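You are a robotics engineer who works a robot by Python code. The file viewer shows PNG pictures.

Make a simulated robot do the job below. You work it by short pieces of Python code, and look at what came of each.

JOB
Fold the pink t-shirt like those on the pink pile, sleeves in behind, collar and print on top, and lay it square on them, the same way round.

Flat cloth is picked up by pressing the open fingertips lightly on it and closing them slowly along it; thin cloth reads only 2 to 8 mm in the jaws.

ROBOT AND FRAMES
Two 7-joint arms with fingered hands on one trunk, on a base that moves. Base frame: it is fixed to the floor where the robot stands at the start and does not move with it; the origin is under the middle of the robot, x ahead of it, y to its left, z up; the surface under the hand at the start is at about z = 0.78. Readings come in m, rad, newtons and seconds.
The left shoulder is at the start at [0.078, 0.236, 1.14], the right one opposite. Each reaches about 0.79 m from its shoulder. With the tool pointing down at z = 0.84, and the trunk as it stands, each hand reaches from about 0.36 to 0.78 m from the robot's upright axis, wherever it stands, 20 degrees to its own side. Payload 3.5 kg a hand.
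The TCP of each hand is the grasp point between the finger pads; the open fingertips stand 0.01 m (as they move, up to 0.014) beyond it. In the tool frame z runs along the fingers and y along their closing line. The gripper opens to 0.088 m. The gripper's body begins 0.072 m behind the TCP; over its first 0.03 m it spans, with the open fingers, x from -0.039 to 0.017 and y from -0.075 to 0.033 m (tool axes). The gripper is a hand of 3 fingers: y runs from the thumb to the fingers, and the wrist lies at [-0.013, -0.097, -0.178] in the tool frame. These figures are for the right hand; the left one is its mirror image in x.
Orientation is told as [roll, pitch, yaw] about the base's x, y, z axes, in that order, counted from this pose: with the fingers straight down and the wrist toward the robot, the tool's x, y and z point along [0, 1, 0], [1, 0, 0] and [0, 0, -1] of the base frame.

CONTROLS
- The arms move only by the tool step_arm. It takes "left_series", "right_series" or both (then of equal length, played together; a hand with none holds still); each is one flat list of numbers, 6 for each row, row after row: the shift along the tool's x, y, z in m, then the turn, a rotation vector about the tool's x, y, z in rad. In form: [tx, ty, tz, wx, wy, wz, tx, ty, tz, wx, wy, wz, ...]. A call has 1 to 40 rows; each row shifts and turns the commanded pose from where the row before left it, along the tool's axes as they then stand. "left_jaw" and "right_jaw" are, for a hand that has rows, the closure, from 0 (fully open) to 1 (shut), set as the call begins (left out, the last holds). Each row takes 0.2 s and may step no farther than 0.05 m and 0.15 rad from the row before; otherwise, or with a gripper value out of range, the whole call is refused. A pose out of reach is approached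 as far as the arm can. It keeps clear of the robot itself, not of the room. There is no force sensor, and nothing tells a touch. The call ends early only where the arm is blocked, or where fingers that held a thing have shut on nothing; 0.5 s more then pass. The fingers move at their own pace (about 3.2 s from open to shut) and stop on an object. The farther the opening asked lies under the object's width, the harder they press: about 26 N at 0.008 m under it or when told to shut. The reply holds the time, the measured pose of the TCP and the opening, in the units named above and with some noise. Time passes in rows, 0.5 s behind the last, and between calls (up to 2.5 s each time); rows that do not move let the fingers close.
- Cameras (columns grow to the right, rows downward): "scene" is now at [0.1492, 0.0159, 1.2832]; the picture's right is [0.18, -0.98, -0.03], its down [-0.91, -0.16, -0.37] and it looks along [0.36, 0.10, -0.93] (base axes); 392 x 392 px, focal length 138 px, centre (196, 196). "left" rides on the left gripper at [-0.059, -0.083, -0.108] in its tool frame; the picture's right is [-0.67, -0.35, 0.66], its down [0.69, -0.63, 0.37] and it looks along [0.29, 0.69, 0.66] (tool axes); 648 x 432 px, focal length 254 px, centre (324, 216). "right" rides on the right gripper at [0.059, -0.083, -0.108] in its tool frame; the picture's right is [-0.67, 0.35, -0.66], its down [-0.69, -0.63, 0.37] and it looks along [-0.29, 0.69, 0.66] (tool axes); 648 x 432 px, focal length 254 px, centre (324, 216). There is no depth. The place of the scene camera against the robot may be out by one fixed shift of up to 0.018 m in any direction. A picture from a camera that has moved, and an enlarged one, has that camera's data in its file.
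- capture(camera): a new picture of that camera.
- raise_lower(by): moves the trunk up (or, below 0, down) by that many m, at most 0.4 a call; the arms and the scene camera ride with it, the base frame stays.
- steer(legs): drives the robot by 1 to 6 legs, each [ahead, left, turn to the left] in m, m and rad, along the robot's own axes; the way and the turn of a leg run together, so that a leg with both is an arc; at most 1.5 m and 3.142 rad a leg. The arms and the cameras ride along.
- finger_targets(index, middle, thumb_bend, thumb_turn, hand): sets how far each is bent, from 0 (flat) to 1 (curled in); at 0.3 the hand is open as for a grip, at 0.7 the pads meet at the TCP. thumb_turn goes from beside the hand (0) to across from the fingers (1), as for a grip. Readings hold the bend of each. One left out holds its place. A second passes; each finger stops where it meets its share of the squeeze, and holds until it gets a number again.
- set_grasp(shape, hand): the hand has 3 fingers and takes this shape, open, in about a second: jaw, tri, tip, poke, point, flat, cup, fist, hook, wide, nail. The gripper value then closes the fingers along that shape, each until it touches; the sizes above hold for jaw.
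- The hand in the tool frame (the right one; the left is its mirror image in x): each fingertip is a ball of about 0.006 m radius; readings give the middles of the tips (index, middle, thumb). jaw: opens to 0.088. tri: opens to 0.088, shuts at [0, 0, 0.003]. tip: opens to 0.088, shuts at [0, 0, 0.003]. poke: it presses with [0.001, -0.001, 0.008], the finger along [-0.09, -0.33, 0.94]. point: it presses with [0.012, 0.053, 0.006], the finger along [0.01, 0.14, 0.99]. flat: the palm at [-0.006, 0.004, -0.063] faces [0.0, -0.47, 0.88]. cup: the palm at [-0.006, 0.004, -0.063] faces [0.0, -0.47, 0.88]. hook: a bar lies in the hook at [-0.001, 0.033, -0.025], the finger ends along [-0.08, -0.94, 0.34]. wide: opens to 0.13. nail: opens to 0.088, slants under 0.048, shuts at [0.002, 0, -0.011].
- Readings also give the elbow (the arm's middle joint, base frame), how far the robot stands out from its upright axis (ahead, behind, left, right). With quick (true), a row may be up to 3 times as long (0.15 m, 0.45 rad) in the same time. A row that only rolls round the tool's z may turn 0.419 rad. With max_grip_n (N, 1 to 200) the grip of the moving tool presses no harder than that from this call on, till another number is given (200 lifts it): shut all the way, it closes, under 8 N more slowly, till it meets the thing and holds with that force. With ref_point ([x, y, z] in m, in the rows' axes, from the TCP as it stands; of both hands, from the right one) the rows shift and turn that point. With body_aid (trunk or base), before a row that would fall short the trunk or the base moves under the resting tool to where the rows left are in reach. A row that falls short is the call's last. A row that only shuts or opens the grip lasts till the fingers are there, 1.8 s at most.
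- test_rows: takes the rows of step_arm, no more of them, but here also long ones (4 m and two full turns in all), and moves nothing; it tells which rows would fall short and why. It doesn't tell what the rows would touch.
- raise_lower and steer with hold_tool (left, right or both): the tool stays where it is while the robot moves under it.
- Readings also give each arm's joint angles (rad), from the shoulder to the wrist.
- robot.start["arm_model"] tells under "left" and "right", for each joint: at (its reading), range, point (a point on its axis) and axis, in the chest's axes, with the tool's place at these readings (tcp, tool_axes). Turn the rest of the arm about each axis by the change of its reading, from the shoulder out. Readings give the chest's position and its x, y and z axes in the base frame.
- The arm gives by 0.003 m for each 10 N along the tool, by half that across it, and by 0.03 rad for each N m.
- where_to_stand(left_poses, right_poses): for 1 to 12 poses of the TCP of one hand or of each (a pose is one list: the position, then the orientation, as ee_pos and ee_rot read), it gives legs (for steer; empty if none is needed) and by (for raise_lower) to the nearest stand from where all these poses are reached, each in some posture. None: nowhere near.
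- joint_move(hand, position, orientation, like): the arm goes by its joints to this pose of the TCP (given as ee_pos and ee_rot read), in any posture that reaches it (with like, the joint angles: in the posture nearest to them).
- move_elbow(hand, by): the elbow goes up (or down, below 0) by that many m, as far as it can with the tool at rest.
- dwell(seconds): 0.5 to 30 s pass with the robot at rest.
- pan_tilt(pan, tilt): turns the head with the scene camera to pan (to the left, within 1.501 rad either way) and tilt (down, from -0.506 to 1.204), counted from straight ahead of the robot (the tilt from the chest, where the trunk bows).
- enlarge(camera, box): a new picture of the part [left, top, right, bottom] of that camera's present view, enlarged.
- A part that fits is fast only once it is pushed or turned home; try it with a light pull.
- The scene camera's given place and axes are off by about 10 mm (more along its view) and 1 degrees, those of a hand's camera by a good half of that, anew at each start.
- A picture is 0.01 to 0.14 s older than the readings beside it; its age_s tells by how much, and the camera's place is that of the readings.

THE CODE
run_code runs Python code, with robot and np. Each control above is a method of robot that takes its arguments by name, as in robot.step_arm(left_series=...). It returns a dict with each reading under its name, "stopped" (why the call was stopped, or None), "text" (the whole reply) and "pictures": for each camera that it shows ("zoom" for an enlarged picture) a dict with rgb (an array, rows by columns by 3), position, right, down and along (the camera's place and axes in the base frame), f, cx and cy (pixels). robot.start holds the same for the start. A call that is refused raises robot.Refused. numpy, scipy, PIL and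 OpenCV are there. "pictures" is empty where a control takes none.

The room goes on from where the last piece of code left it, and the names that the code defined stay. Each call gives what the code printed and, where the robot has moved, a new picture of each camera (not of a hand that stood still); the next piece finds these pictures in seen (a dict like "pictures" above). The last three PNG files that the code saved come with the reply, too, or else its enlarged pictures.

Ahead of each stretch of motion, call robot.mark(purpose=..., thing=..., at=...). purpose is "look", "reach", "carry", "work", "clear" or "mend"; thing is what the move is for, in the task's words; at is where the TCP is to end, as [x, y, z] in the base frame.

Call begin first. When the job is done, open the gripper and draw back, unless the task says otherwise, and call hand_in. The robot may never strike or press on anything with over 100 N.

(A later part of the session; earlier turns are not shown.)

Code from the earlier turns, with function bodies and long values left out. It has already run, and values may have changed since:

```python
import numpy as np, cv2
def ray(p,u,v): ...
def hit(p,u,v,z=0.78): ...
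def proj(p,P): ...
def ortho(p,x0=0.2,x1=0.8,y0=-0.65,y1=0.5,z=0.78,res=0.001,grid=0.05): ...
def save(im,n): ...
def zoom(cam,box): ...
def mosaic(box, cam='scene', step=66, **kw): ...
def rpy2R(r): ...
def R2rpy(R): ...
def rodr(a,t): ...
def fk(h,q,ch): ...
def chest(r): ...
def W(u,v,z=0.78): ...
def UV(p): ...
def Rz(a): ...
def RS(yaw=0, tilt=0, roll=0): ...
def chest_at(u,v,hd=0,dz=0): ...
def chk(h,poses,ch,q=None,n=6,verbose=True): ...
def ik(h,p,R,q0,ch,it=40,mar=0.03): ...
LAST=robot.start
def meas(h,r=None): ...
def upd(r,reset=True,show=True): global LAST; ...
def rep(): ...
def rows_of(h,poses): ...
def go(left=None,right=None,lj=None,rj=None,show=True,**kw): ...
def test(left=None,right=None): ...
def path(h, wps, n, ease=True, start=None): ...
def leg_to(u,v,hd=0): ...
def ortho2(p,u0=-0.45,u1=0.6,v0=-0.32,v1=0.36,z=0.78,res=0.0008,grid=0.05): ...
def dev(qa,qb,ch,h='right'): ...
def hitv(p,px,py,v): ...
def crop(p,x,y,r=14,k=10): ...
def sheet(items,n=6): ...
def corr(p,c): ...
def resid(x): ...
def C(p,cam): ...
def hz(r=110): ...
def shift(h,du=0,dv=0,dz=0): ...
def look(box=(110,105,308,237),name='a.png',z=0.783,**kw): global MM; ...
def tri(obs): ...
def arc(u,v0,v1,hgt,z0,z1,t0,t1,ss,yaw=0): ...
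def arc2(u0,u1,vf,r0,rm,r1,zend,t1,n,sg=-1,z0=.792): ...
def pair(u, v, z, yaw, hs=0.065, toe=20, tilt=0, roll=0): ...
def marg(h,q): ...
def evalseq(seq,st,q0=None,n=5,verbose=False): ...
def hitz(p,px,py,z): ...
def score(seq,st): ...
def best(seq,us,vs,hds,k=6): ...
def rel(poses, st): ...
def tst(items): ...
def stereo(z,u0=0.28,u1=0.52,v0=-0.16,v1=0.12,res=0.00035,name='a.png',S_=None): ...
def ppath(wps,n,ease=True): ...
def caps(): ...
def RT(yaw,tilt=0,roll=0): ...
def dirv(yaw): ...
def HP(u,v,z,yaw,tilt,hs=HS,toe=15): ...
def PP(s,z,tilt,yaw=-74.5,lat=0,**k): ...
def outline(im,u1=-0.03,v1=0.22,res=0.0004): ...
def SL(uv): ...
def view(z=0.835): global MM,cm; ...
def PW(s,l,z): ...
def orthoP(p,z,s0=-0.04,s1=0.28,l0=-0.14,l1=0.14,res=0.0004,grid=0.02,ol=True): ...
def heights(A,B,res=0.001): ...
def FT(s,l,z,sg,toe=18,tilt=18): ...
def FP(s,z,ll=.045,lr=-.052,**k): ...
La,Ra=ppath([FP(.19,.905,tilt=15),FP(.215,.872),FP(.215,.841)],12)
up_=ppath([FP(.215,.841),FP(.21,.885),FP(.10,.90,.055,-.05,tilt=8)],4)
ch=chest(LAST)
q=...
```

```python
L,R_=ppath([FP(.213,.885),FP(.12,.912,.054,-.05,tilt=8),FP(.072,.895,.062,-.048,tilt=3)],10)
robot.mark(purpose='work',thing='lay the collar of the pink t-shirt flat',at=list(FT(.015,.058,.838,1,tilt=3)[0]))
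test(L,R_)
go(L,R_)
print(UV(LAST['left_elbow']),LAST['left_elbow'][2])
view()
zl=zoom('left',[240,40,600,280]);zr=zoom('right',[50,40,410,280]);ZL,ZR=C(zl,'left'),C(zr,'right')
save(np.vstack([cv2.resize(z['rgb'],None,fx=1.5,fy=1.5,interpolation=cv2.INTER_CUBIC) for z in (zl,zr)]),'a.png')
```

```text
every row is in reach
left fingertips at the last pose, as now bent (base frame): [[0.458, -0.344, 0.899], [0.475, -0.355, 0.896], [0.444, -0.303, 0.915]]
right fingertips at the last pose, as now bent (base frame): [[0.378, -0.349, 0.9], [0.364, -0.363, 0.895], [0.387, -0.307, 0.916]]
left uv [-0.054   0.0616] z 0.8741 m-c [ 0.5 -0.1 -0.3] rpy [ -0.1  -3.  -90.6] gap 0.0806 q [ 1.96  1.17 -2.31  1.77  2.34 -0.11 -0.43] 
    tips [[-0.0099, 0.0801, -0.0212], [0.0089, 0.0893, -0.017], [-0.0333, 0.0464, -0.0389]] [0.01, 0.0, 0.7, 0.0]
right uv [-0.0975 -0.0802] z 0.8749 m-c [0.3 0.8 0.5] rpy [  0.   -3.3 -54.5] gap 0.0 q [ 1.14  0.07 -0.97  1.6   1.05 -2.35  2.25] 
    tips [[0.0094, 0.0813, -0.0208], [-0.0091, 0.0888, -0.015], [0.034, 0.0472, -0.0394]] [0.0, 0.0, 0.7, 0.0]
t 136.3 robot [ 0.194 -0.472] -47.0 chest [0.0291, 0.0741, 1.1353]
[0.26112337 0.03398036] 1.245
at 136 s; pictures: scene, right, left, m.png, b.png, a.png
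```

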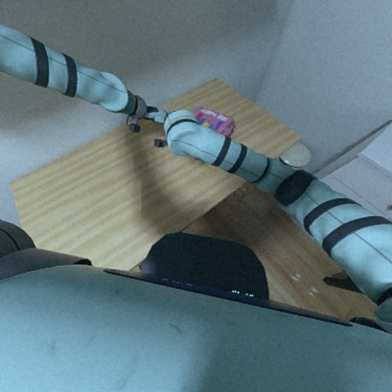

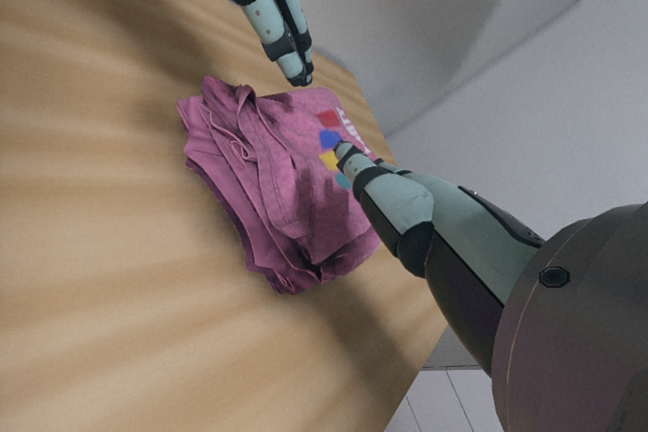

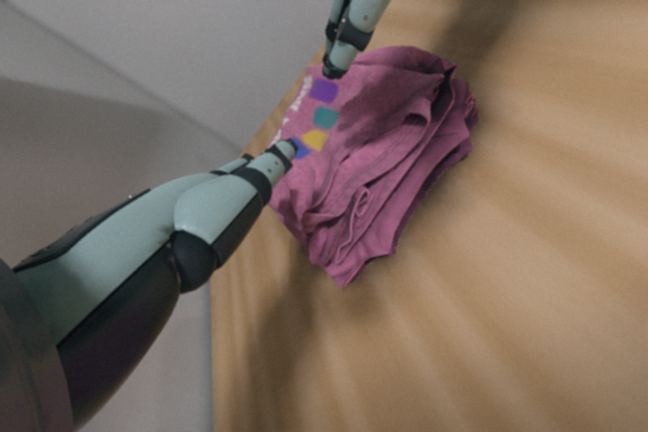

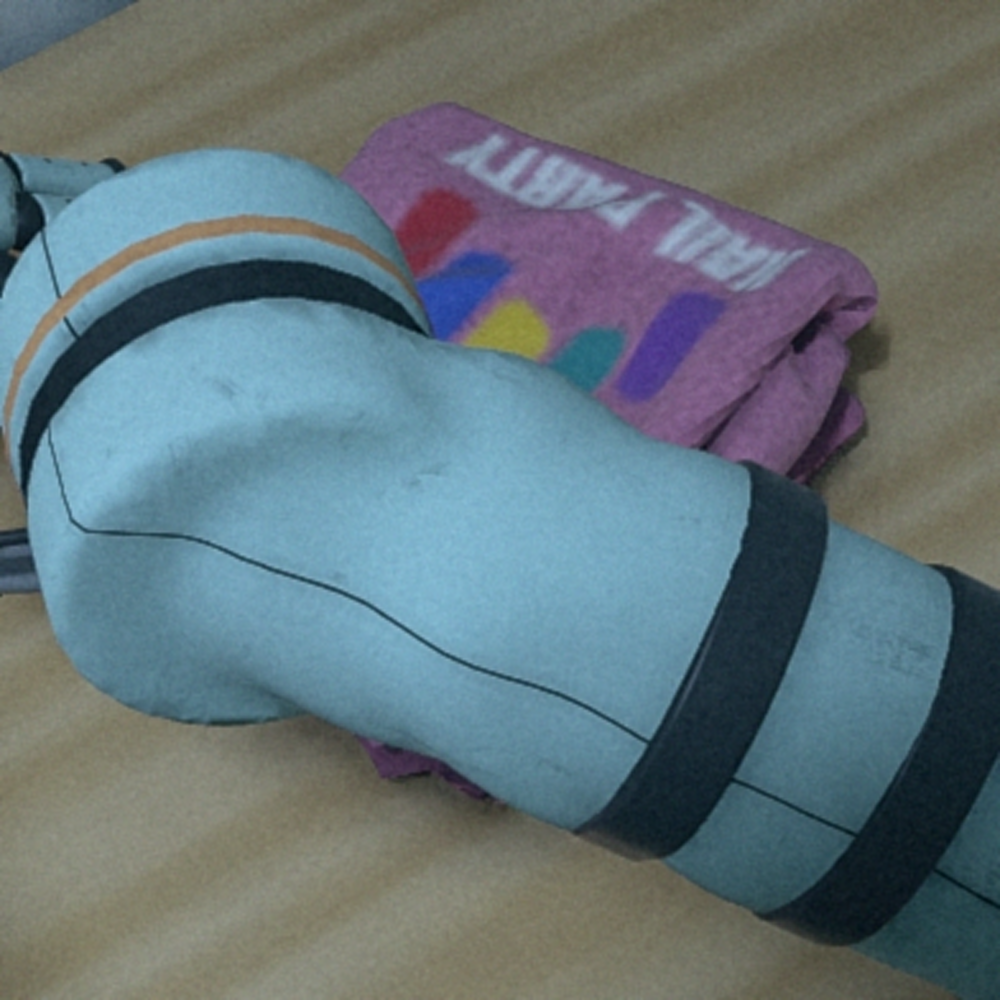

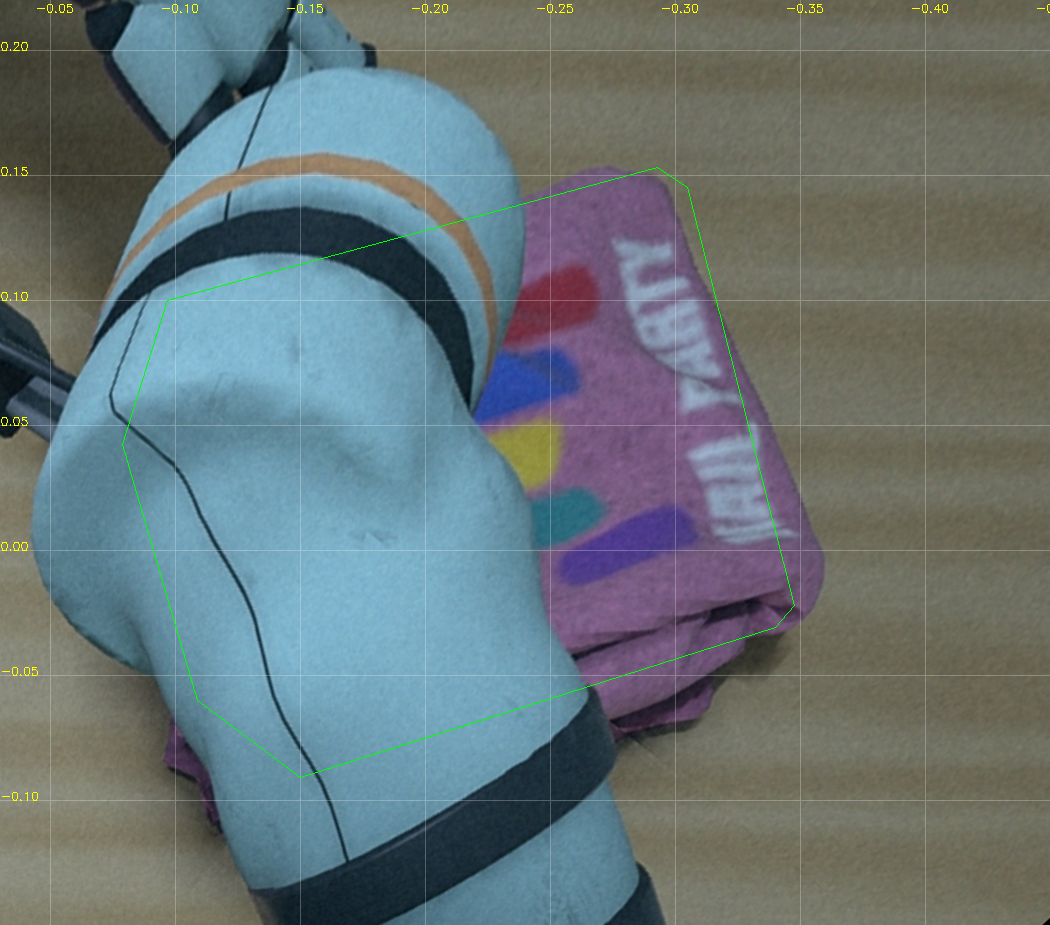

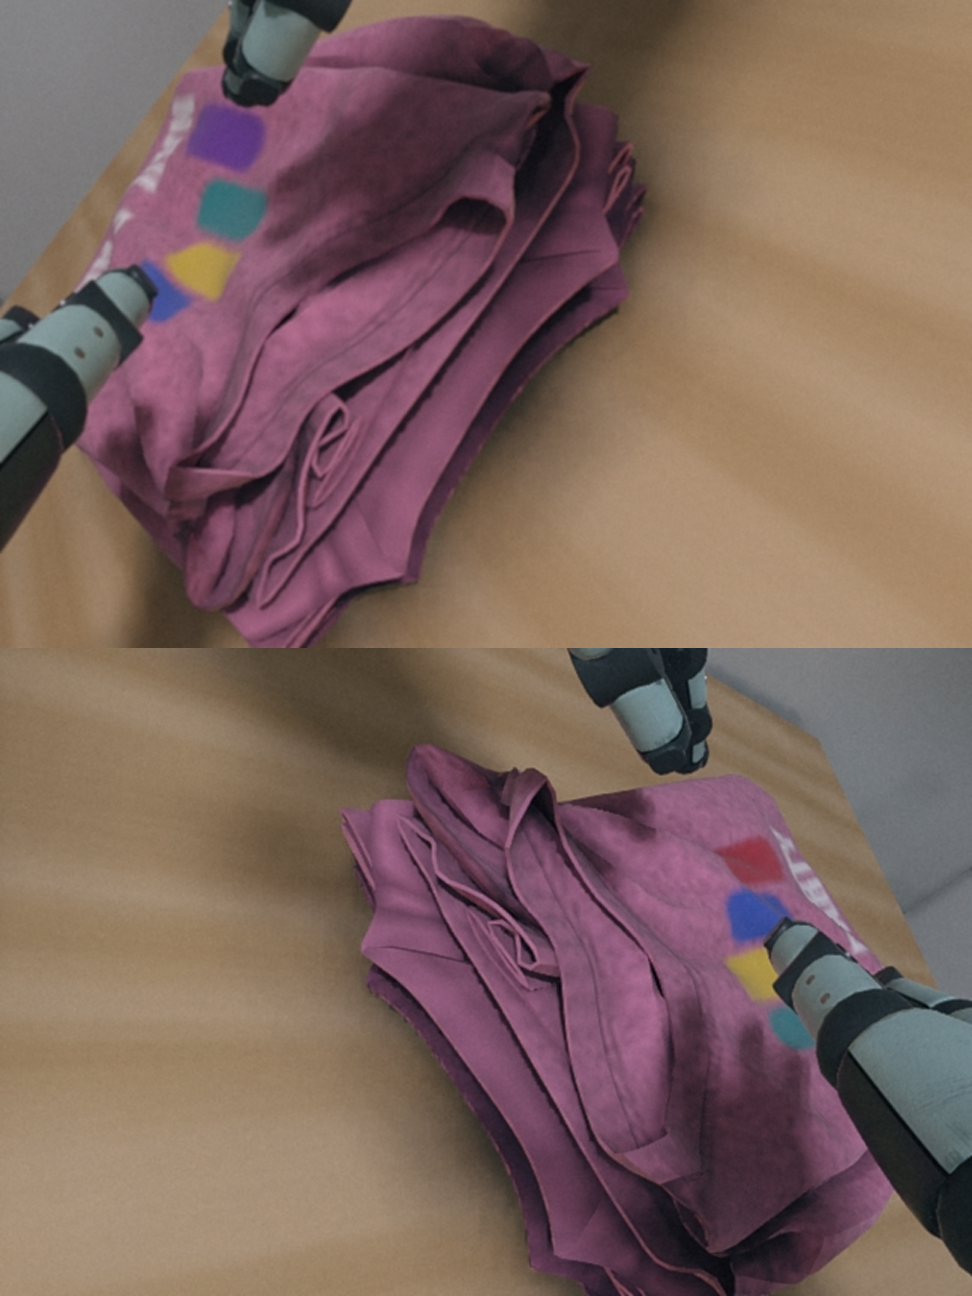

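```python
for n,a,b in (('tipL',(178,468),(532,122)),('shL',(205,608),(420,98)),('tipR',(512,195),(640,525)),('shR',(548,95),(715,603))):
    X,e=tri([(ZL,a[0]/1.5,a[1]/1.5),(ZR,b[0]/1.5,b[1]/1.5)]);print(n,SL(UV(X)),X[2].round(3),e)
L,R_=ppath([FP(.058,.872,.064,-.052,tilt=8),FP(.030,.850,.064,-.054,tilt=12),FP(.010,.835,.064,-.056,tilt=14)],8)
test(L,R_)
go(L,R_)
print(UV(LAST['left_elbow']),LAST['left_elbow'][2])
view()
```

```text
tipL [0.029 0.063] 0.872 [np.float64(1.1), np.float64(1.0)]
shL [0.026 0.094] 0.843 [np.float64(3.8), np.float64(3.8)]
tipR [ 0.011 -0.044] 0.842 [np.float64(0.6), np.float64(0.6)]
shR [ 0.02  -0.076] 0.841 [np.float64(1.2), np.float64(1.1)]
every row is in reach
left fingertips at the last pose, as now bent (base frame): [[0.456, -0.279, 0.838], [0.472, -0.293, 0.836], [0.442, -0.238, 0.847]]
right fingertips at the last pose, as now bent (base frame): [[0.366, -0.287, 0.838], [0.352, -0.302, 0.835], [0.374, -0.243, 0.847]]
left uv [0.0006 0.0449] z 0.7986 m-c [0.6 0.4 0.7] rpy [ -0.1 -13.8 -90.6] gap 0.0806 q [ 1.43  1.35 -1.95  1.87  2.03  0.14 -0.61] 
    tips [[-0.0099, 0.0801, -0.0212], [0.0089, 0.0893, -0.017], [-0.0333, 0.0464, -0.0389]] [0.01, 0.0, 0.7, 0.0]
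right uv [-0.0452 -0.1026] z 0.7986 m-c [0.9 0.8 0.7] rpy [  0.3 -13.8 -54.8] gap 0.0 q [ 1.01  0.01 -1.27  1.59  0.74 -2.28  2.44] 
    tips [[0.0094, 0.0813, -0.0208], [-0.0091, 0.0888, -0.015], [0.034, 0.0472, -0.0394]] [0.0, 0.0, 0.7, 0.0]
t 138.3 robot [ 0.194 -0.472] -47.0 chest [0.0292, 0.0748, 1.1354]
[0.33918654 0.04798537] 1.157
at 139 s; pictures: scene, right, left, m.png, b.png
```

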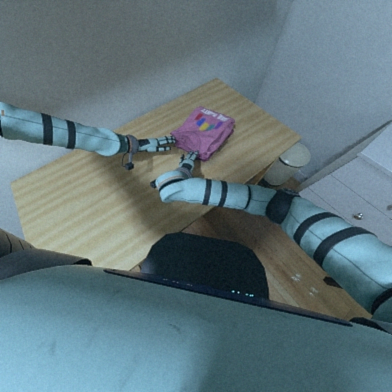

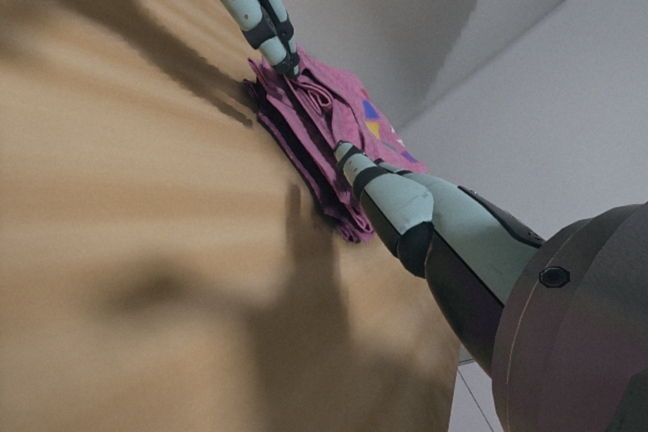

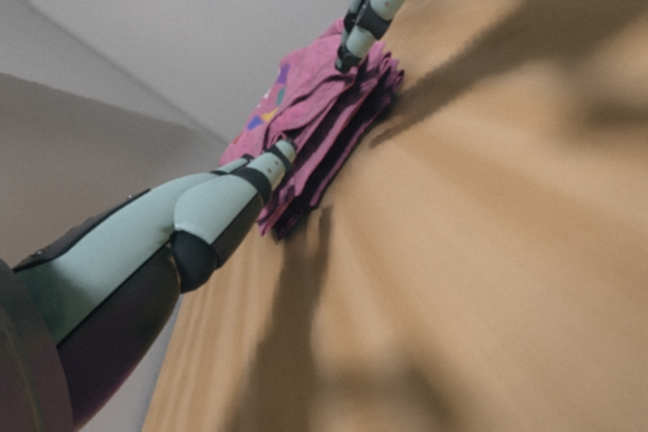

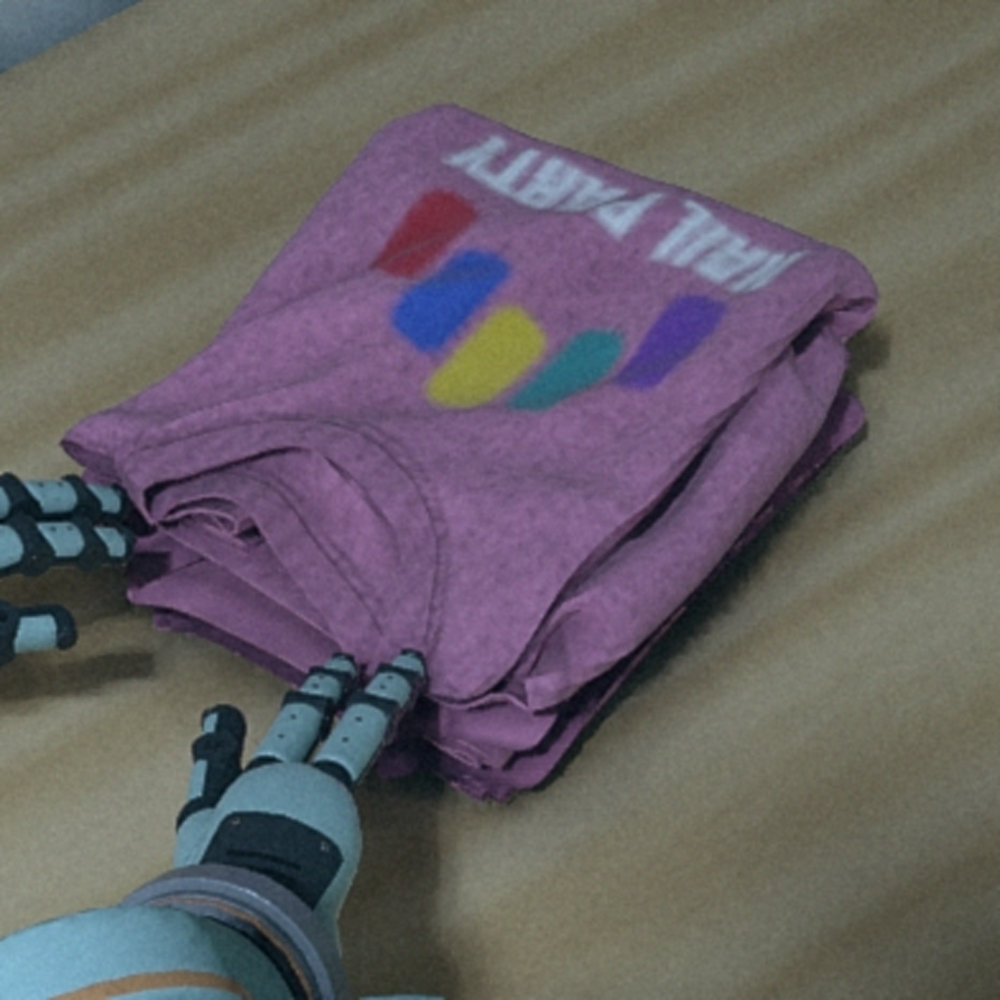

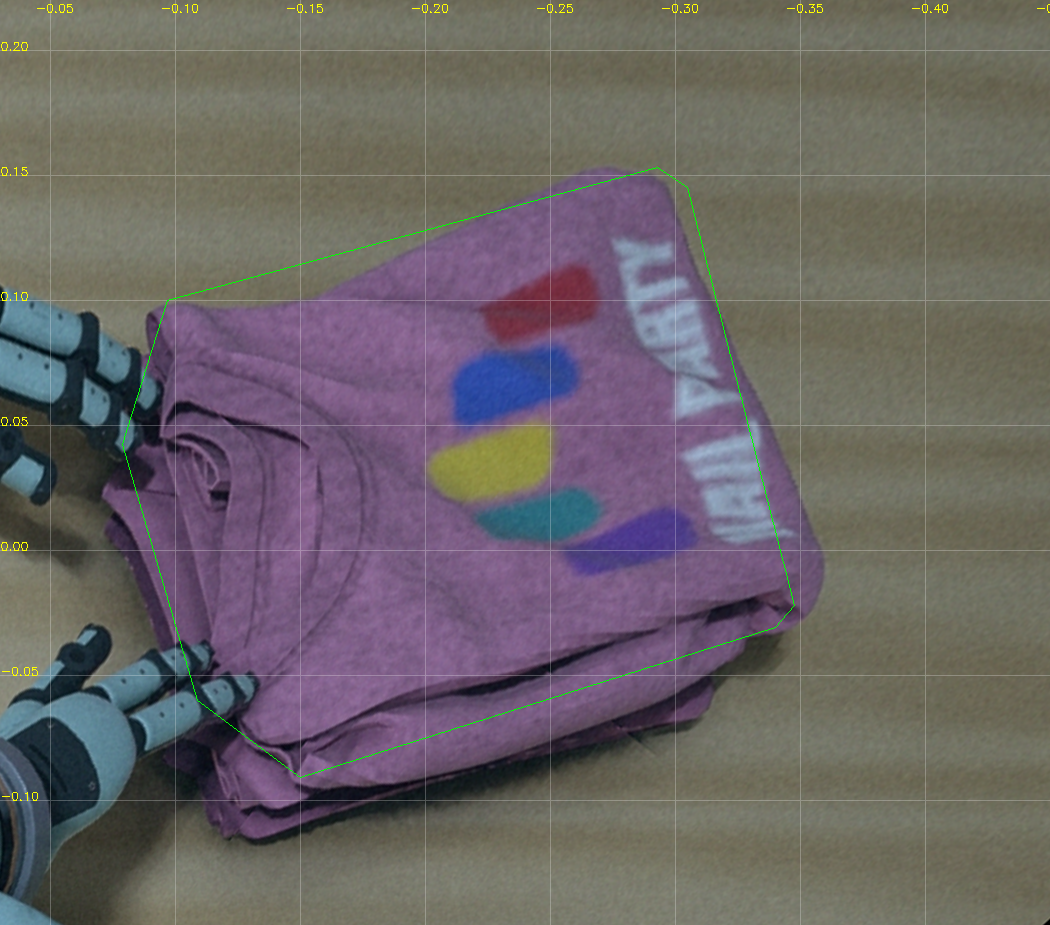

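```python
a=FP(-.002,.868,.064,-.056,tilt=14)
L=path('left',[a[0],(W(.045,.03,.895),RT(-62,20))],9)
R_=path('right',[a[1],(W(-.11,-.235,.92),RT(-45,12))],9)
robot.mark(purpose='clear',thing='pink t-shirt on the pile',at=list(R_[-1][0]))
test(L,R_)
ch=chest(LAST);q=np.array(LAST['left_joint angles'])
for p,R in L:
    q,e,P=ik('left',p,R,q,ch);print(UV(P[3]).round(3),P[3][2].round(3),q.round(2),round(e,4))
```

```text
every row is in reach
left fingertips at the last pose, as now bent (base frame): [[0.487, -0.232, 0.942], [0.508, -0.237, 0.942], [0.455, -0.202, 0.948]]
right fingertips at the last pose, as now bent (base frame): [[0.234, -0.313, 0.957], [0.222, -0.331, 0.954], [0.234, -0.269, 0.968]]
[0.345 0.048] 1.166 [ 1.47  1.38 -1.98  1.9   2.02  0.14 -0.59] 0.0
[0.352 0.045] 1.182 [ 1.55  1.42 -2.04  1.95  2.04  0.13 -0.59] 0.0
[0.351 0.042] 1.205 [ 1.71  1.44 -2.23  2.03  2.22  0.26 -0.76] 0.0
[0.359 0.037] 1.219 [ 1.8   1.47 -2.31  2.11  2.41  0.36 -0.94] 0.0
[0.371 0.032] 1.225 [ 1.84  1.52 -2.33  2.19  2.56  0.46 -1.11] 0.0
[0.386 0.028] 1.223 [ 1.82  1.57 -2.28  2.26  2.69  0.56 -1.26] 0.0
[0.397 0.026] 1.216 [ 1.74  1.61 -2.18  2.32  2.77  0.65 -1.37] 0.0
[0.405 0.025] 1.208 [ 1.64  1.63 -2.06  2.36  2.8   0.74 -1.44] 0.0
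[0.408 0.026] 1.201 [ 1.55  1.63 -1.96  2.38  2.81  0.81 -1.48] 0.0
at 139 s; pictures: scene
```

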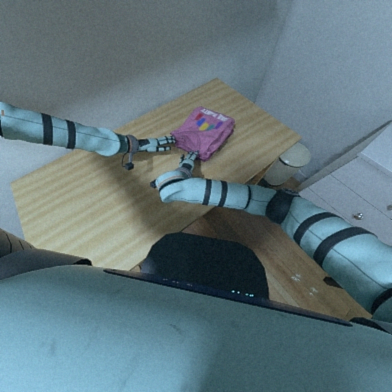

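```python
L=path('left',[a[0],(W(.06,.025,.868),RT(-80,24))],9)
R_=path('right',[a[1],(W(-.11,-.235,.92),RT(-45,12))],9)
test(L,R_)
go(L,R_,lj=0.0,rj=0.0)
print(UV(LAST['left_elbow']),LAST['left_elbow'][2])
view()
zl=zoom('left',[200,20,590,280]);zr=zoom('right',[50,0,440,260]);ZL,ZR=C(zl,'left'),C(zr,'right')
save(np.vstack([cv2.resize(z['rgb'],None,fx=1.5,fy=1.5,interpolation=cv2.INTER_CUBIC) for z in (zl,zr)]),'a.png')
```

```text
every row is in reach
left fingertips at the last pose, as now bent (base frame): [[0.464, -0.212, 0.92], [0.482, -0.223, 0.92], [0.443, -0.173, 0.923]]
right fingertips at the last pose, as now bent (base frame): [[0.234, -0.313, 0.957], [0.222, -0.331, 0.954], [0.234, -0.269, 0.968]]
left uv [0.0604 0.0257] z 0.8686 m-c [0.7 0.2 0.6] rpy [  0.1 -24.  -80. ] gap 0.0806 q [ 1.58  1.67 -2.17  2.24  2.05  0.47 -0.83] 
    tips [[-0.0099, 0.0801, -0.0212], [0.0089, 0.0893, -0.017], [-0.0333, 0.0464, -0.0389]] [0.01, 0.0, 0.7, 0.0]
right uv [-0.1091 -0.2344] z 0.9201 m-c [0.8 0.8 0.1] rpy [  0.2 -12.2 -45.5] gap 0.0 q [ 0.66  0.19 -0.83  2.39  1.05 -2.86  2.16] 
    tips [[0.0094, 0.0813, -0.0208], [-0.0091, 0.0888, -0.015], [0.034, 0.0472, -0.0394]] [0.0, 0.0, 0.7, 0.0]
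t 141.7 robot [ 0.194 -0.472] -47.0 chest [0.0287, 0.0752, 1.1353]
[0.41766765 0.01881834] 1.203
at 142 s; pictures: scene, right, left, m.png, b.png, a.png
```

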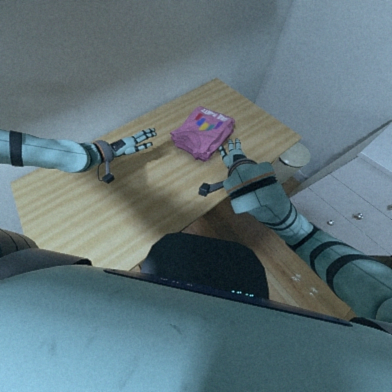

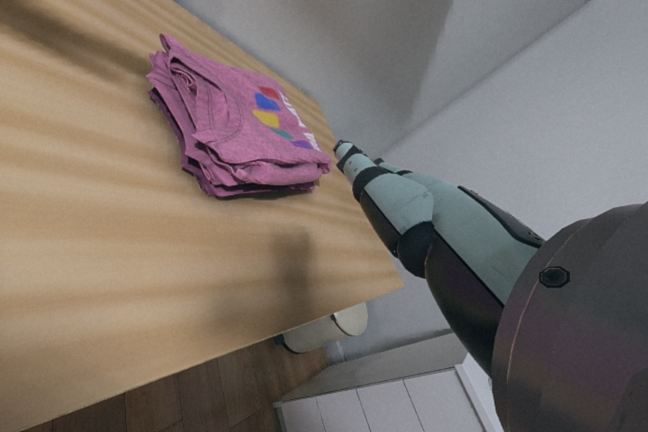

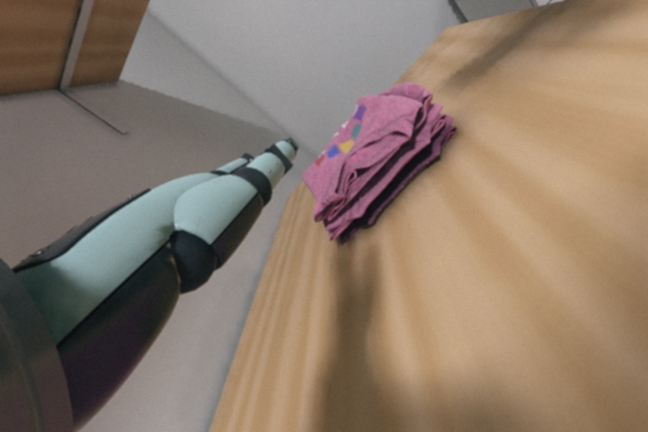

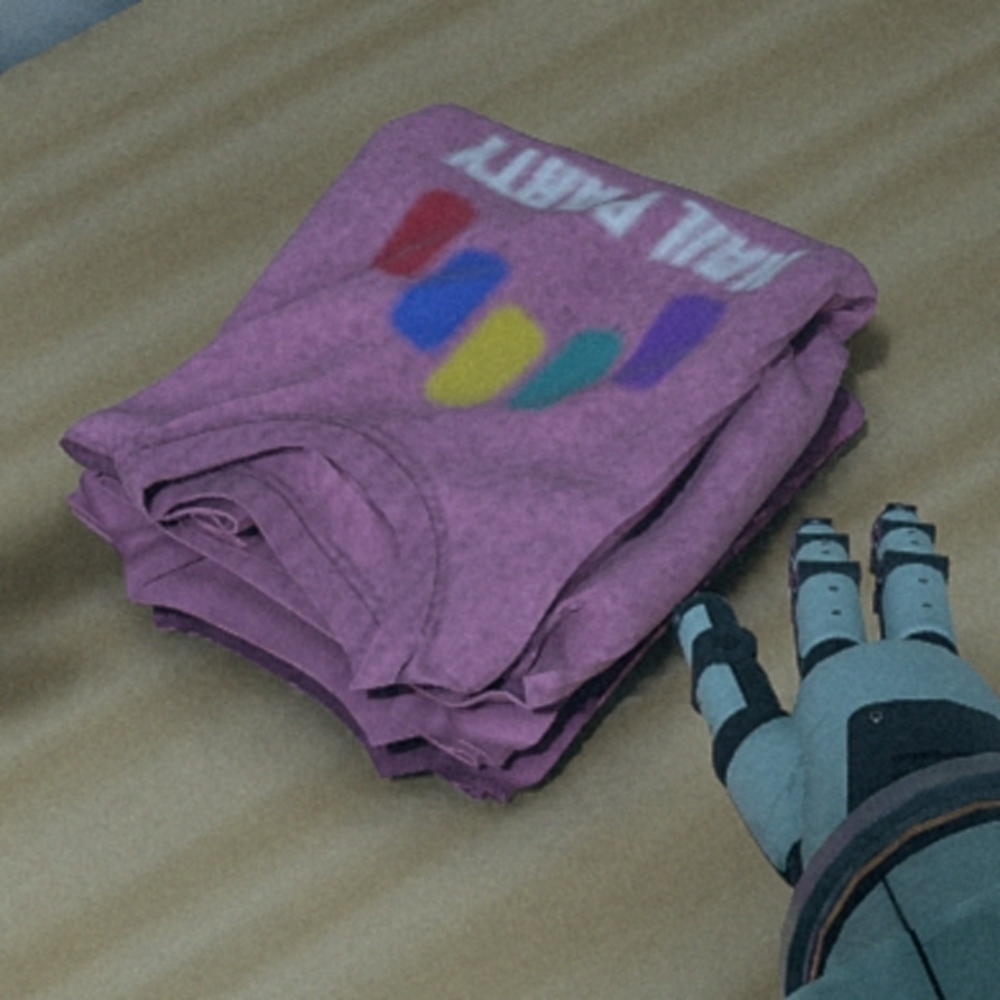

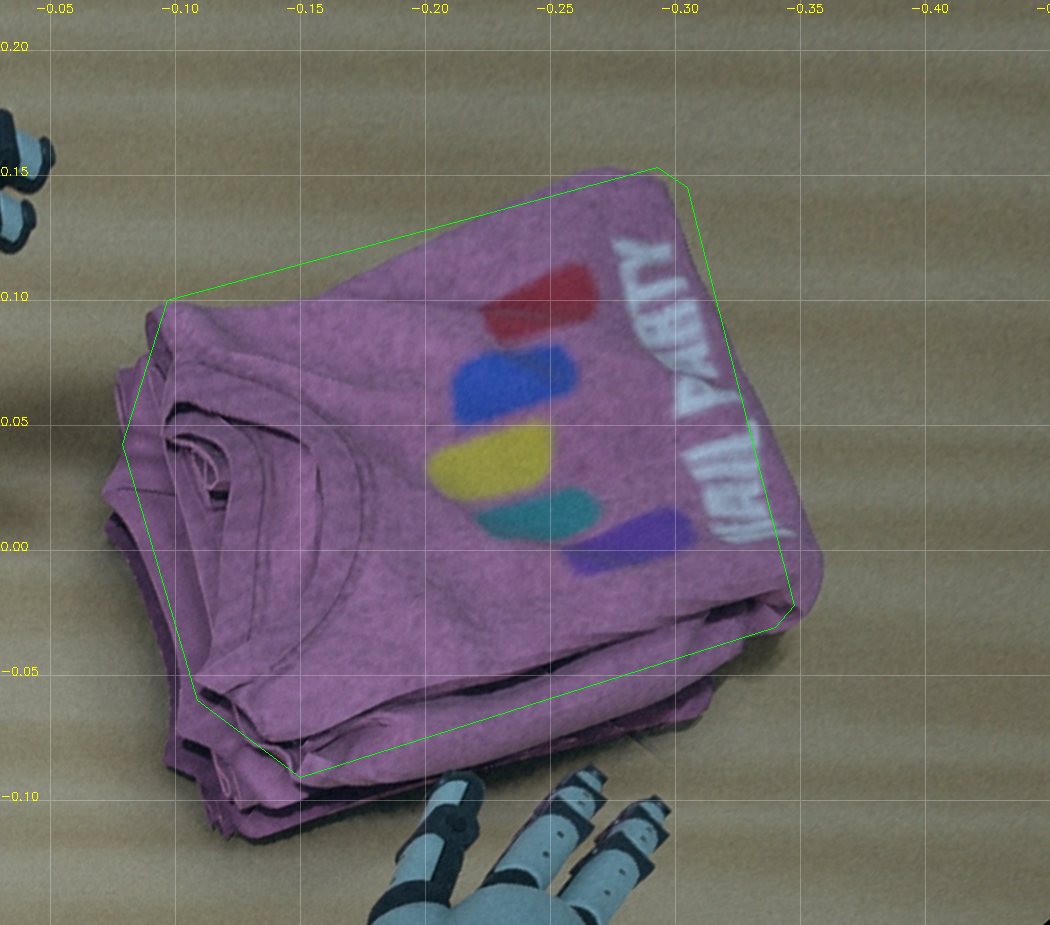

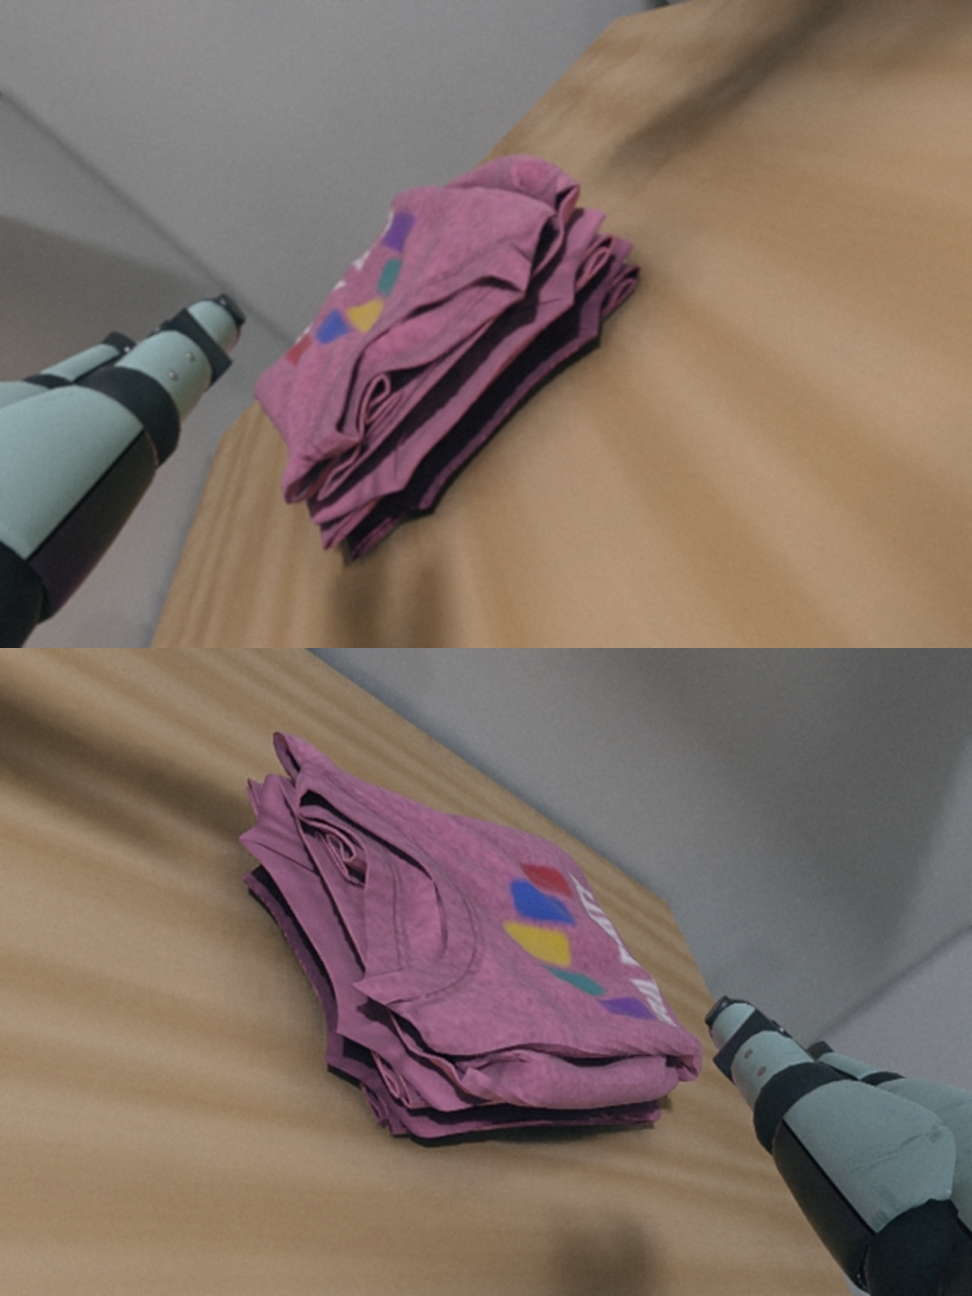

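```python
from PIL import Image
r = robot.capture(camera="scene")
im = r["pictures"]["scene"]["rgb"]
Image.fromarray(np.asarray(im).astype(np.uint8)).resize((1176,1176), Image.LANCZOS).save("final_scene.png")
r2 = robot.capture(camera="left")
Image.fromarray(np.asarray(r2["pictures"]["left"]["rgb"]).astype(np.uint8)).resize((1296,864), Image.LANCZOS).save("final_left.png")
r3 = robot.capture(camera="right")
Image.fromarray(np.asarray(r3["pictures"]["right"]["rgb"]).astype(np.uint8)).resize((1296,864), Image.LANCZOS).save("final_right.png")
print(r3["text"][:1500])
```

```text
taken
at 142 s; pictures: final_scene.png, final_left.png, final_right.png
```

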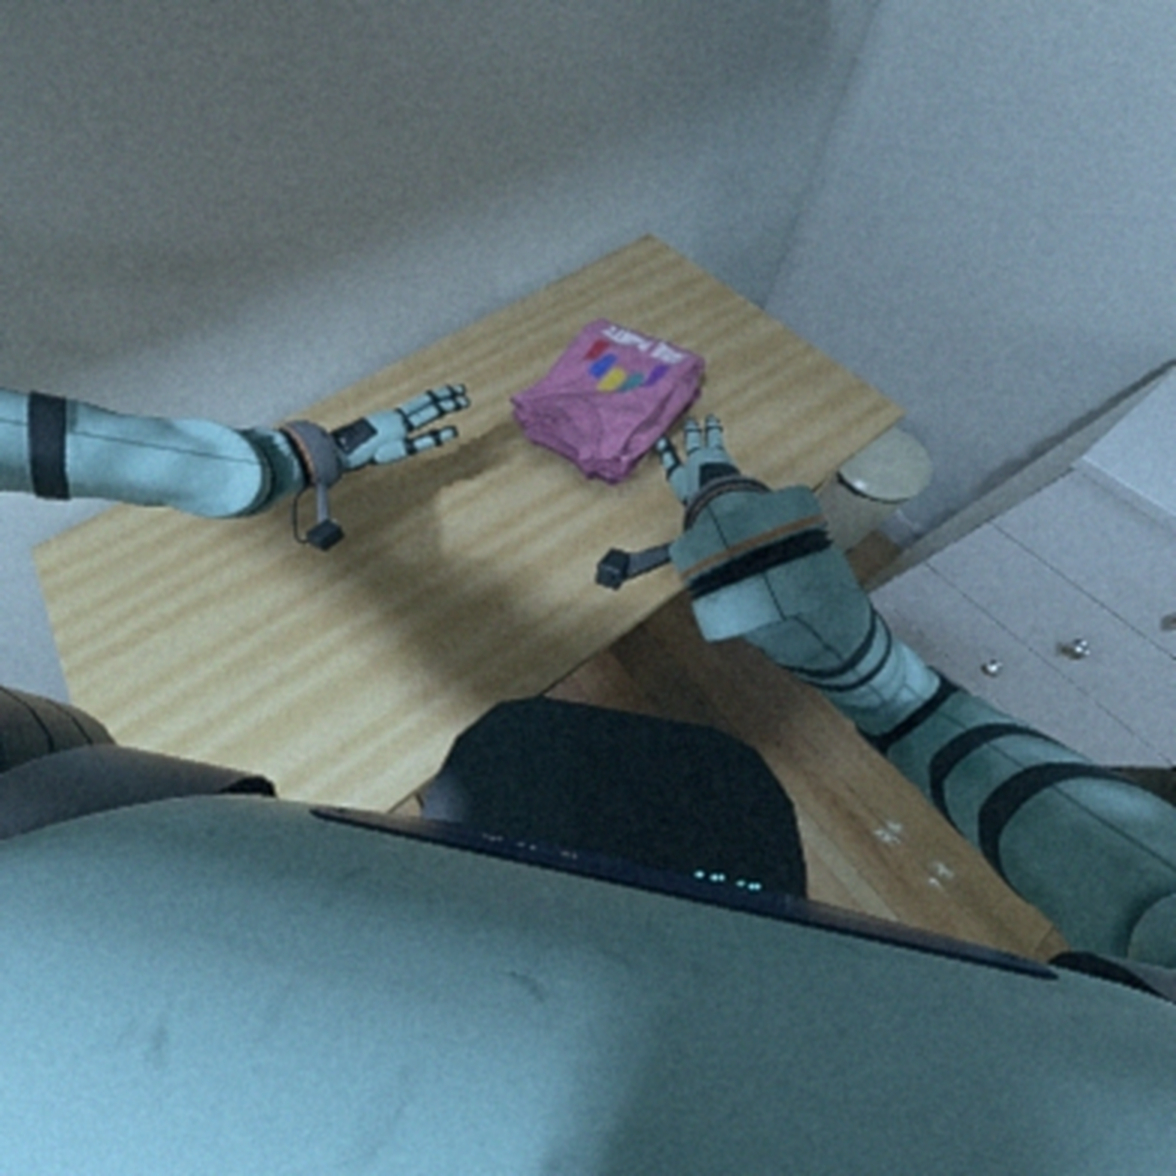

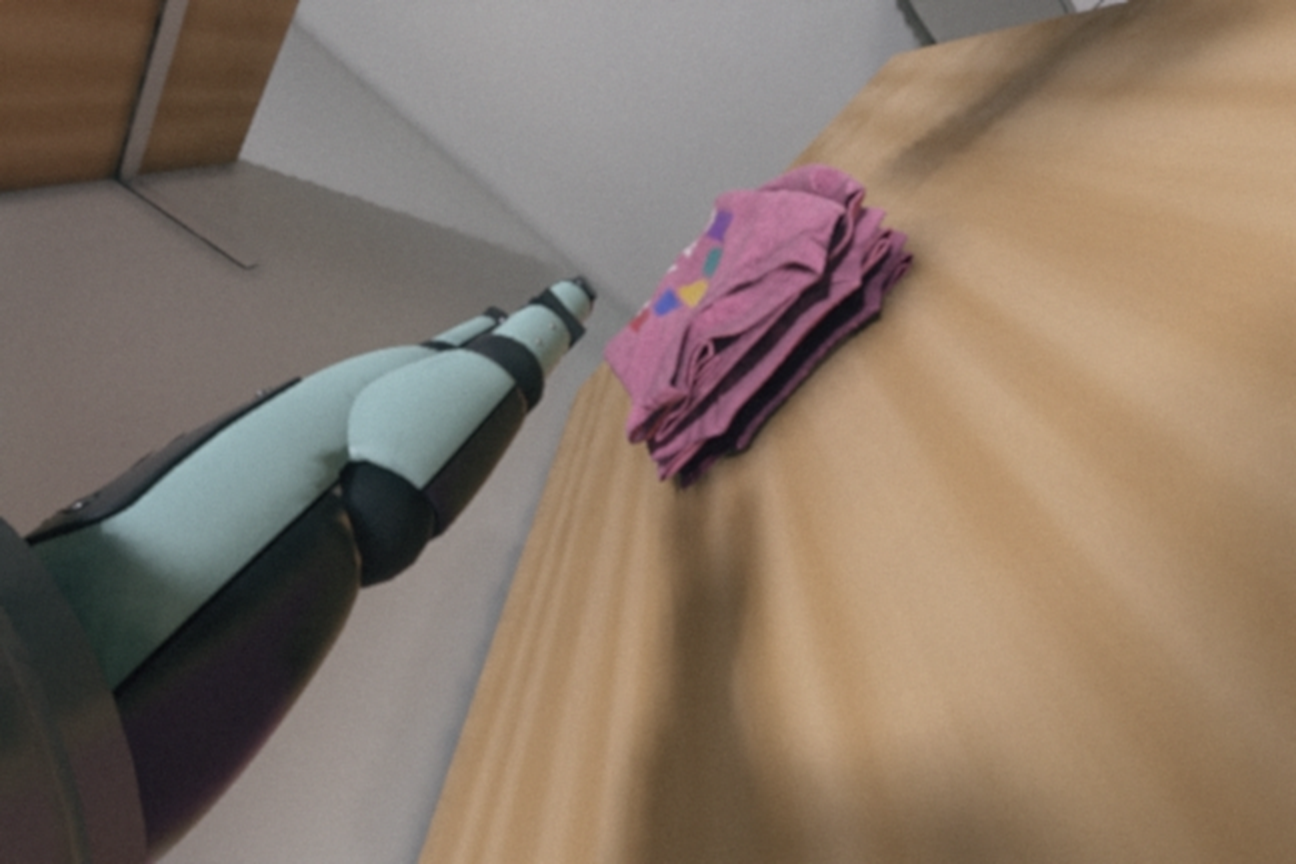

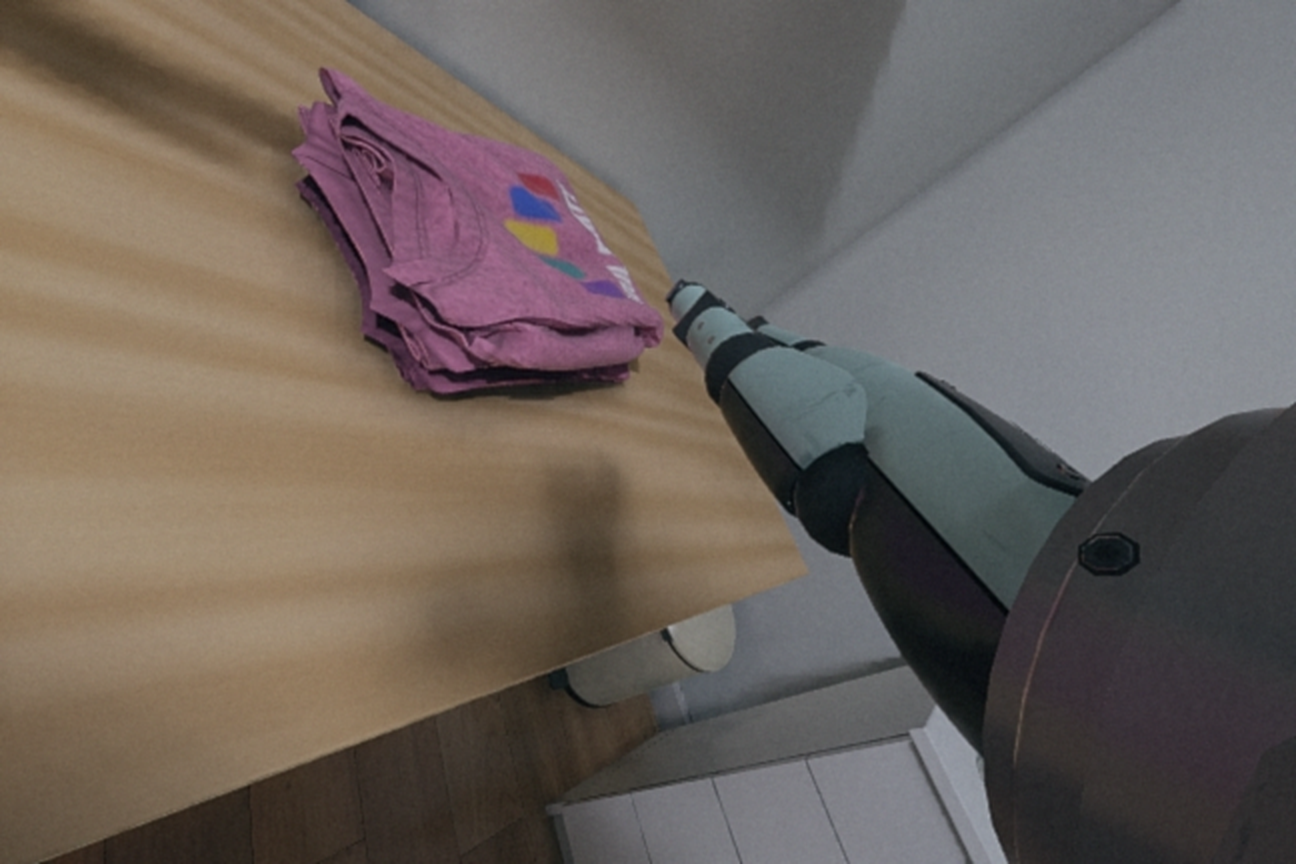

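Request:
hand_in()

```text
Handed in.
```

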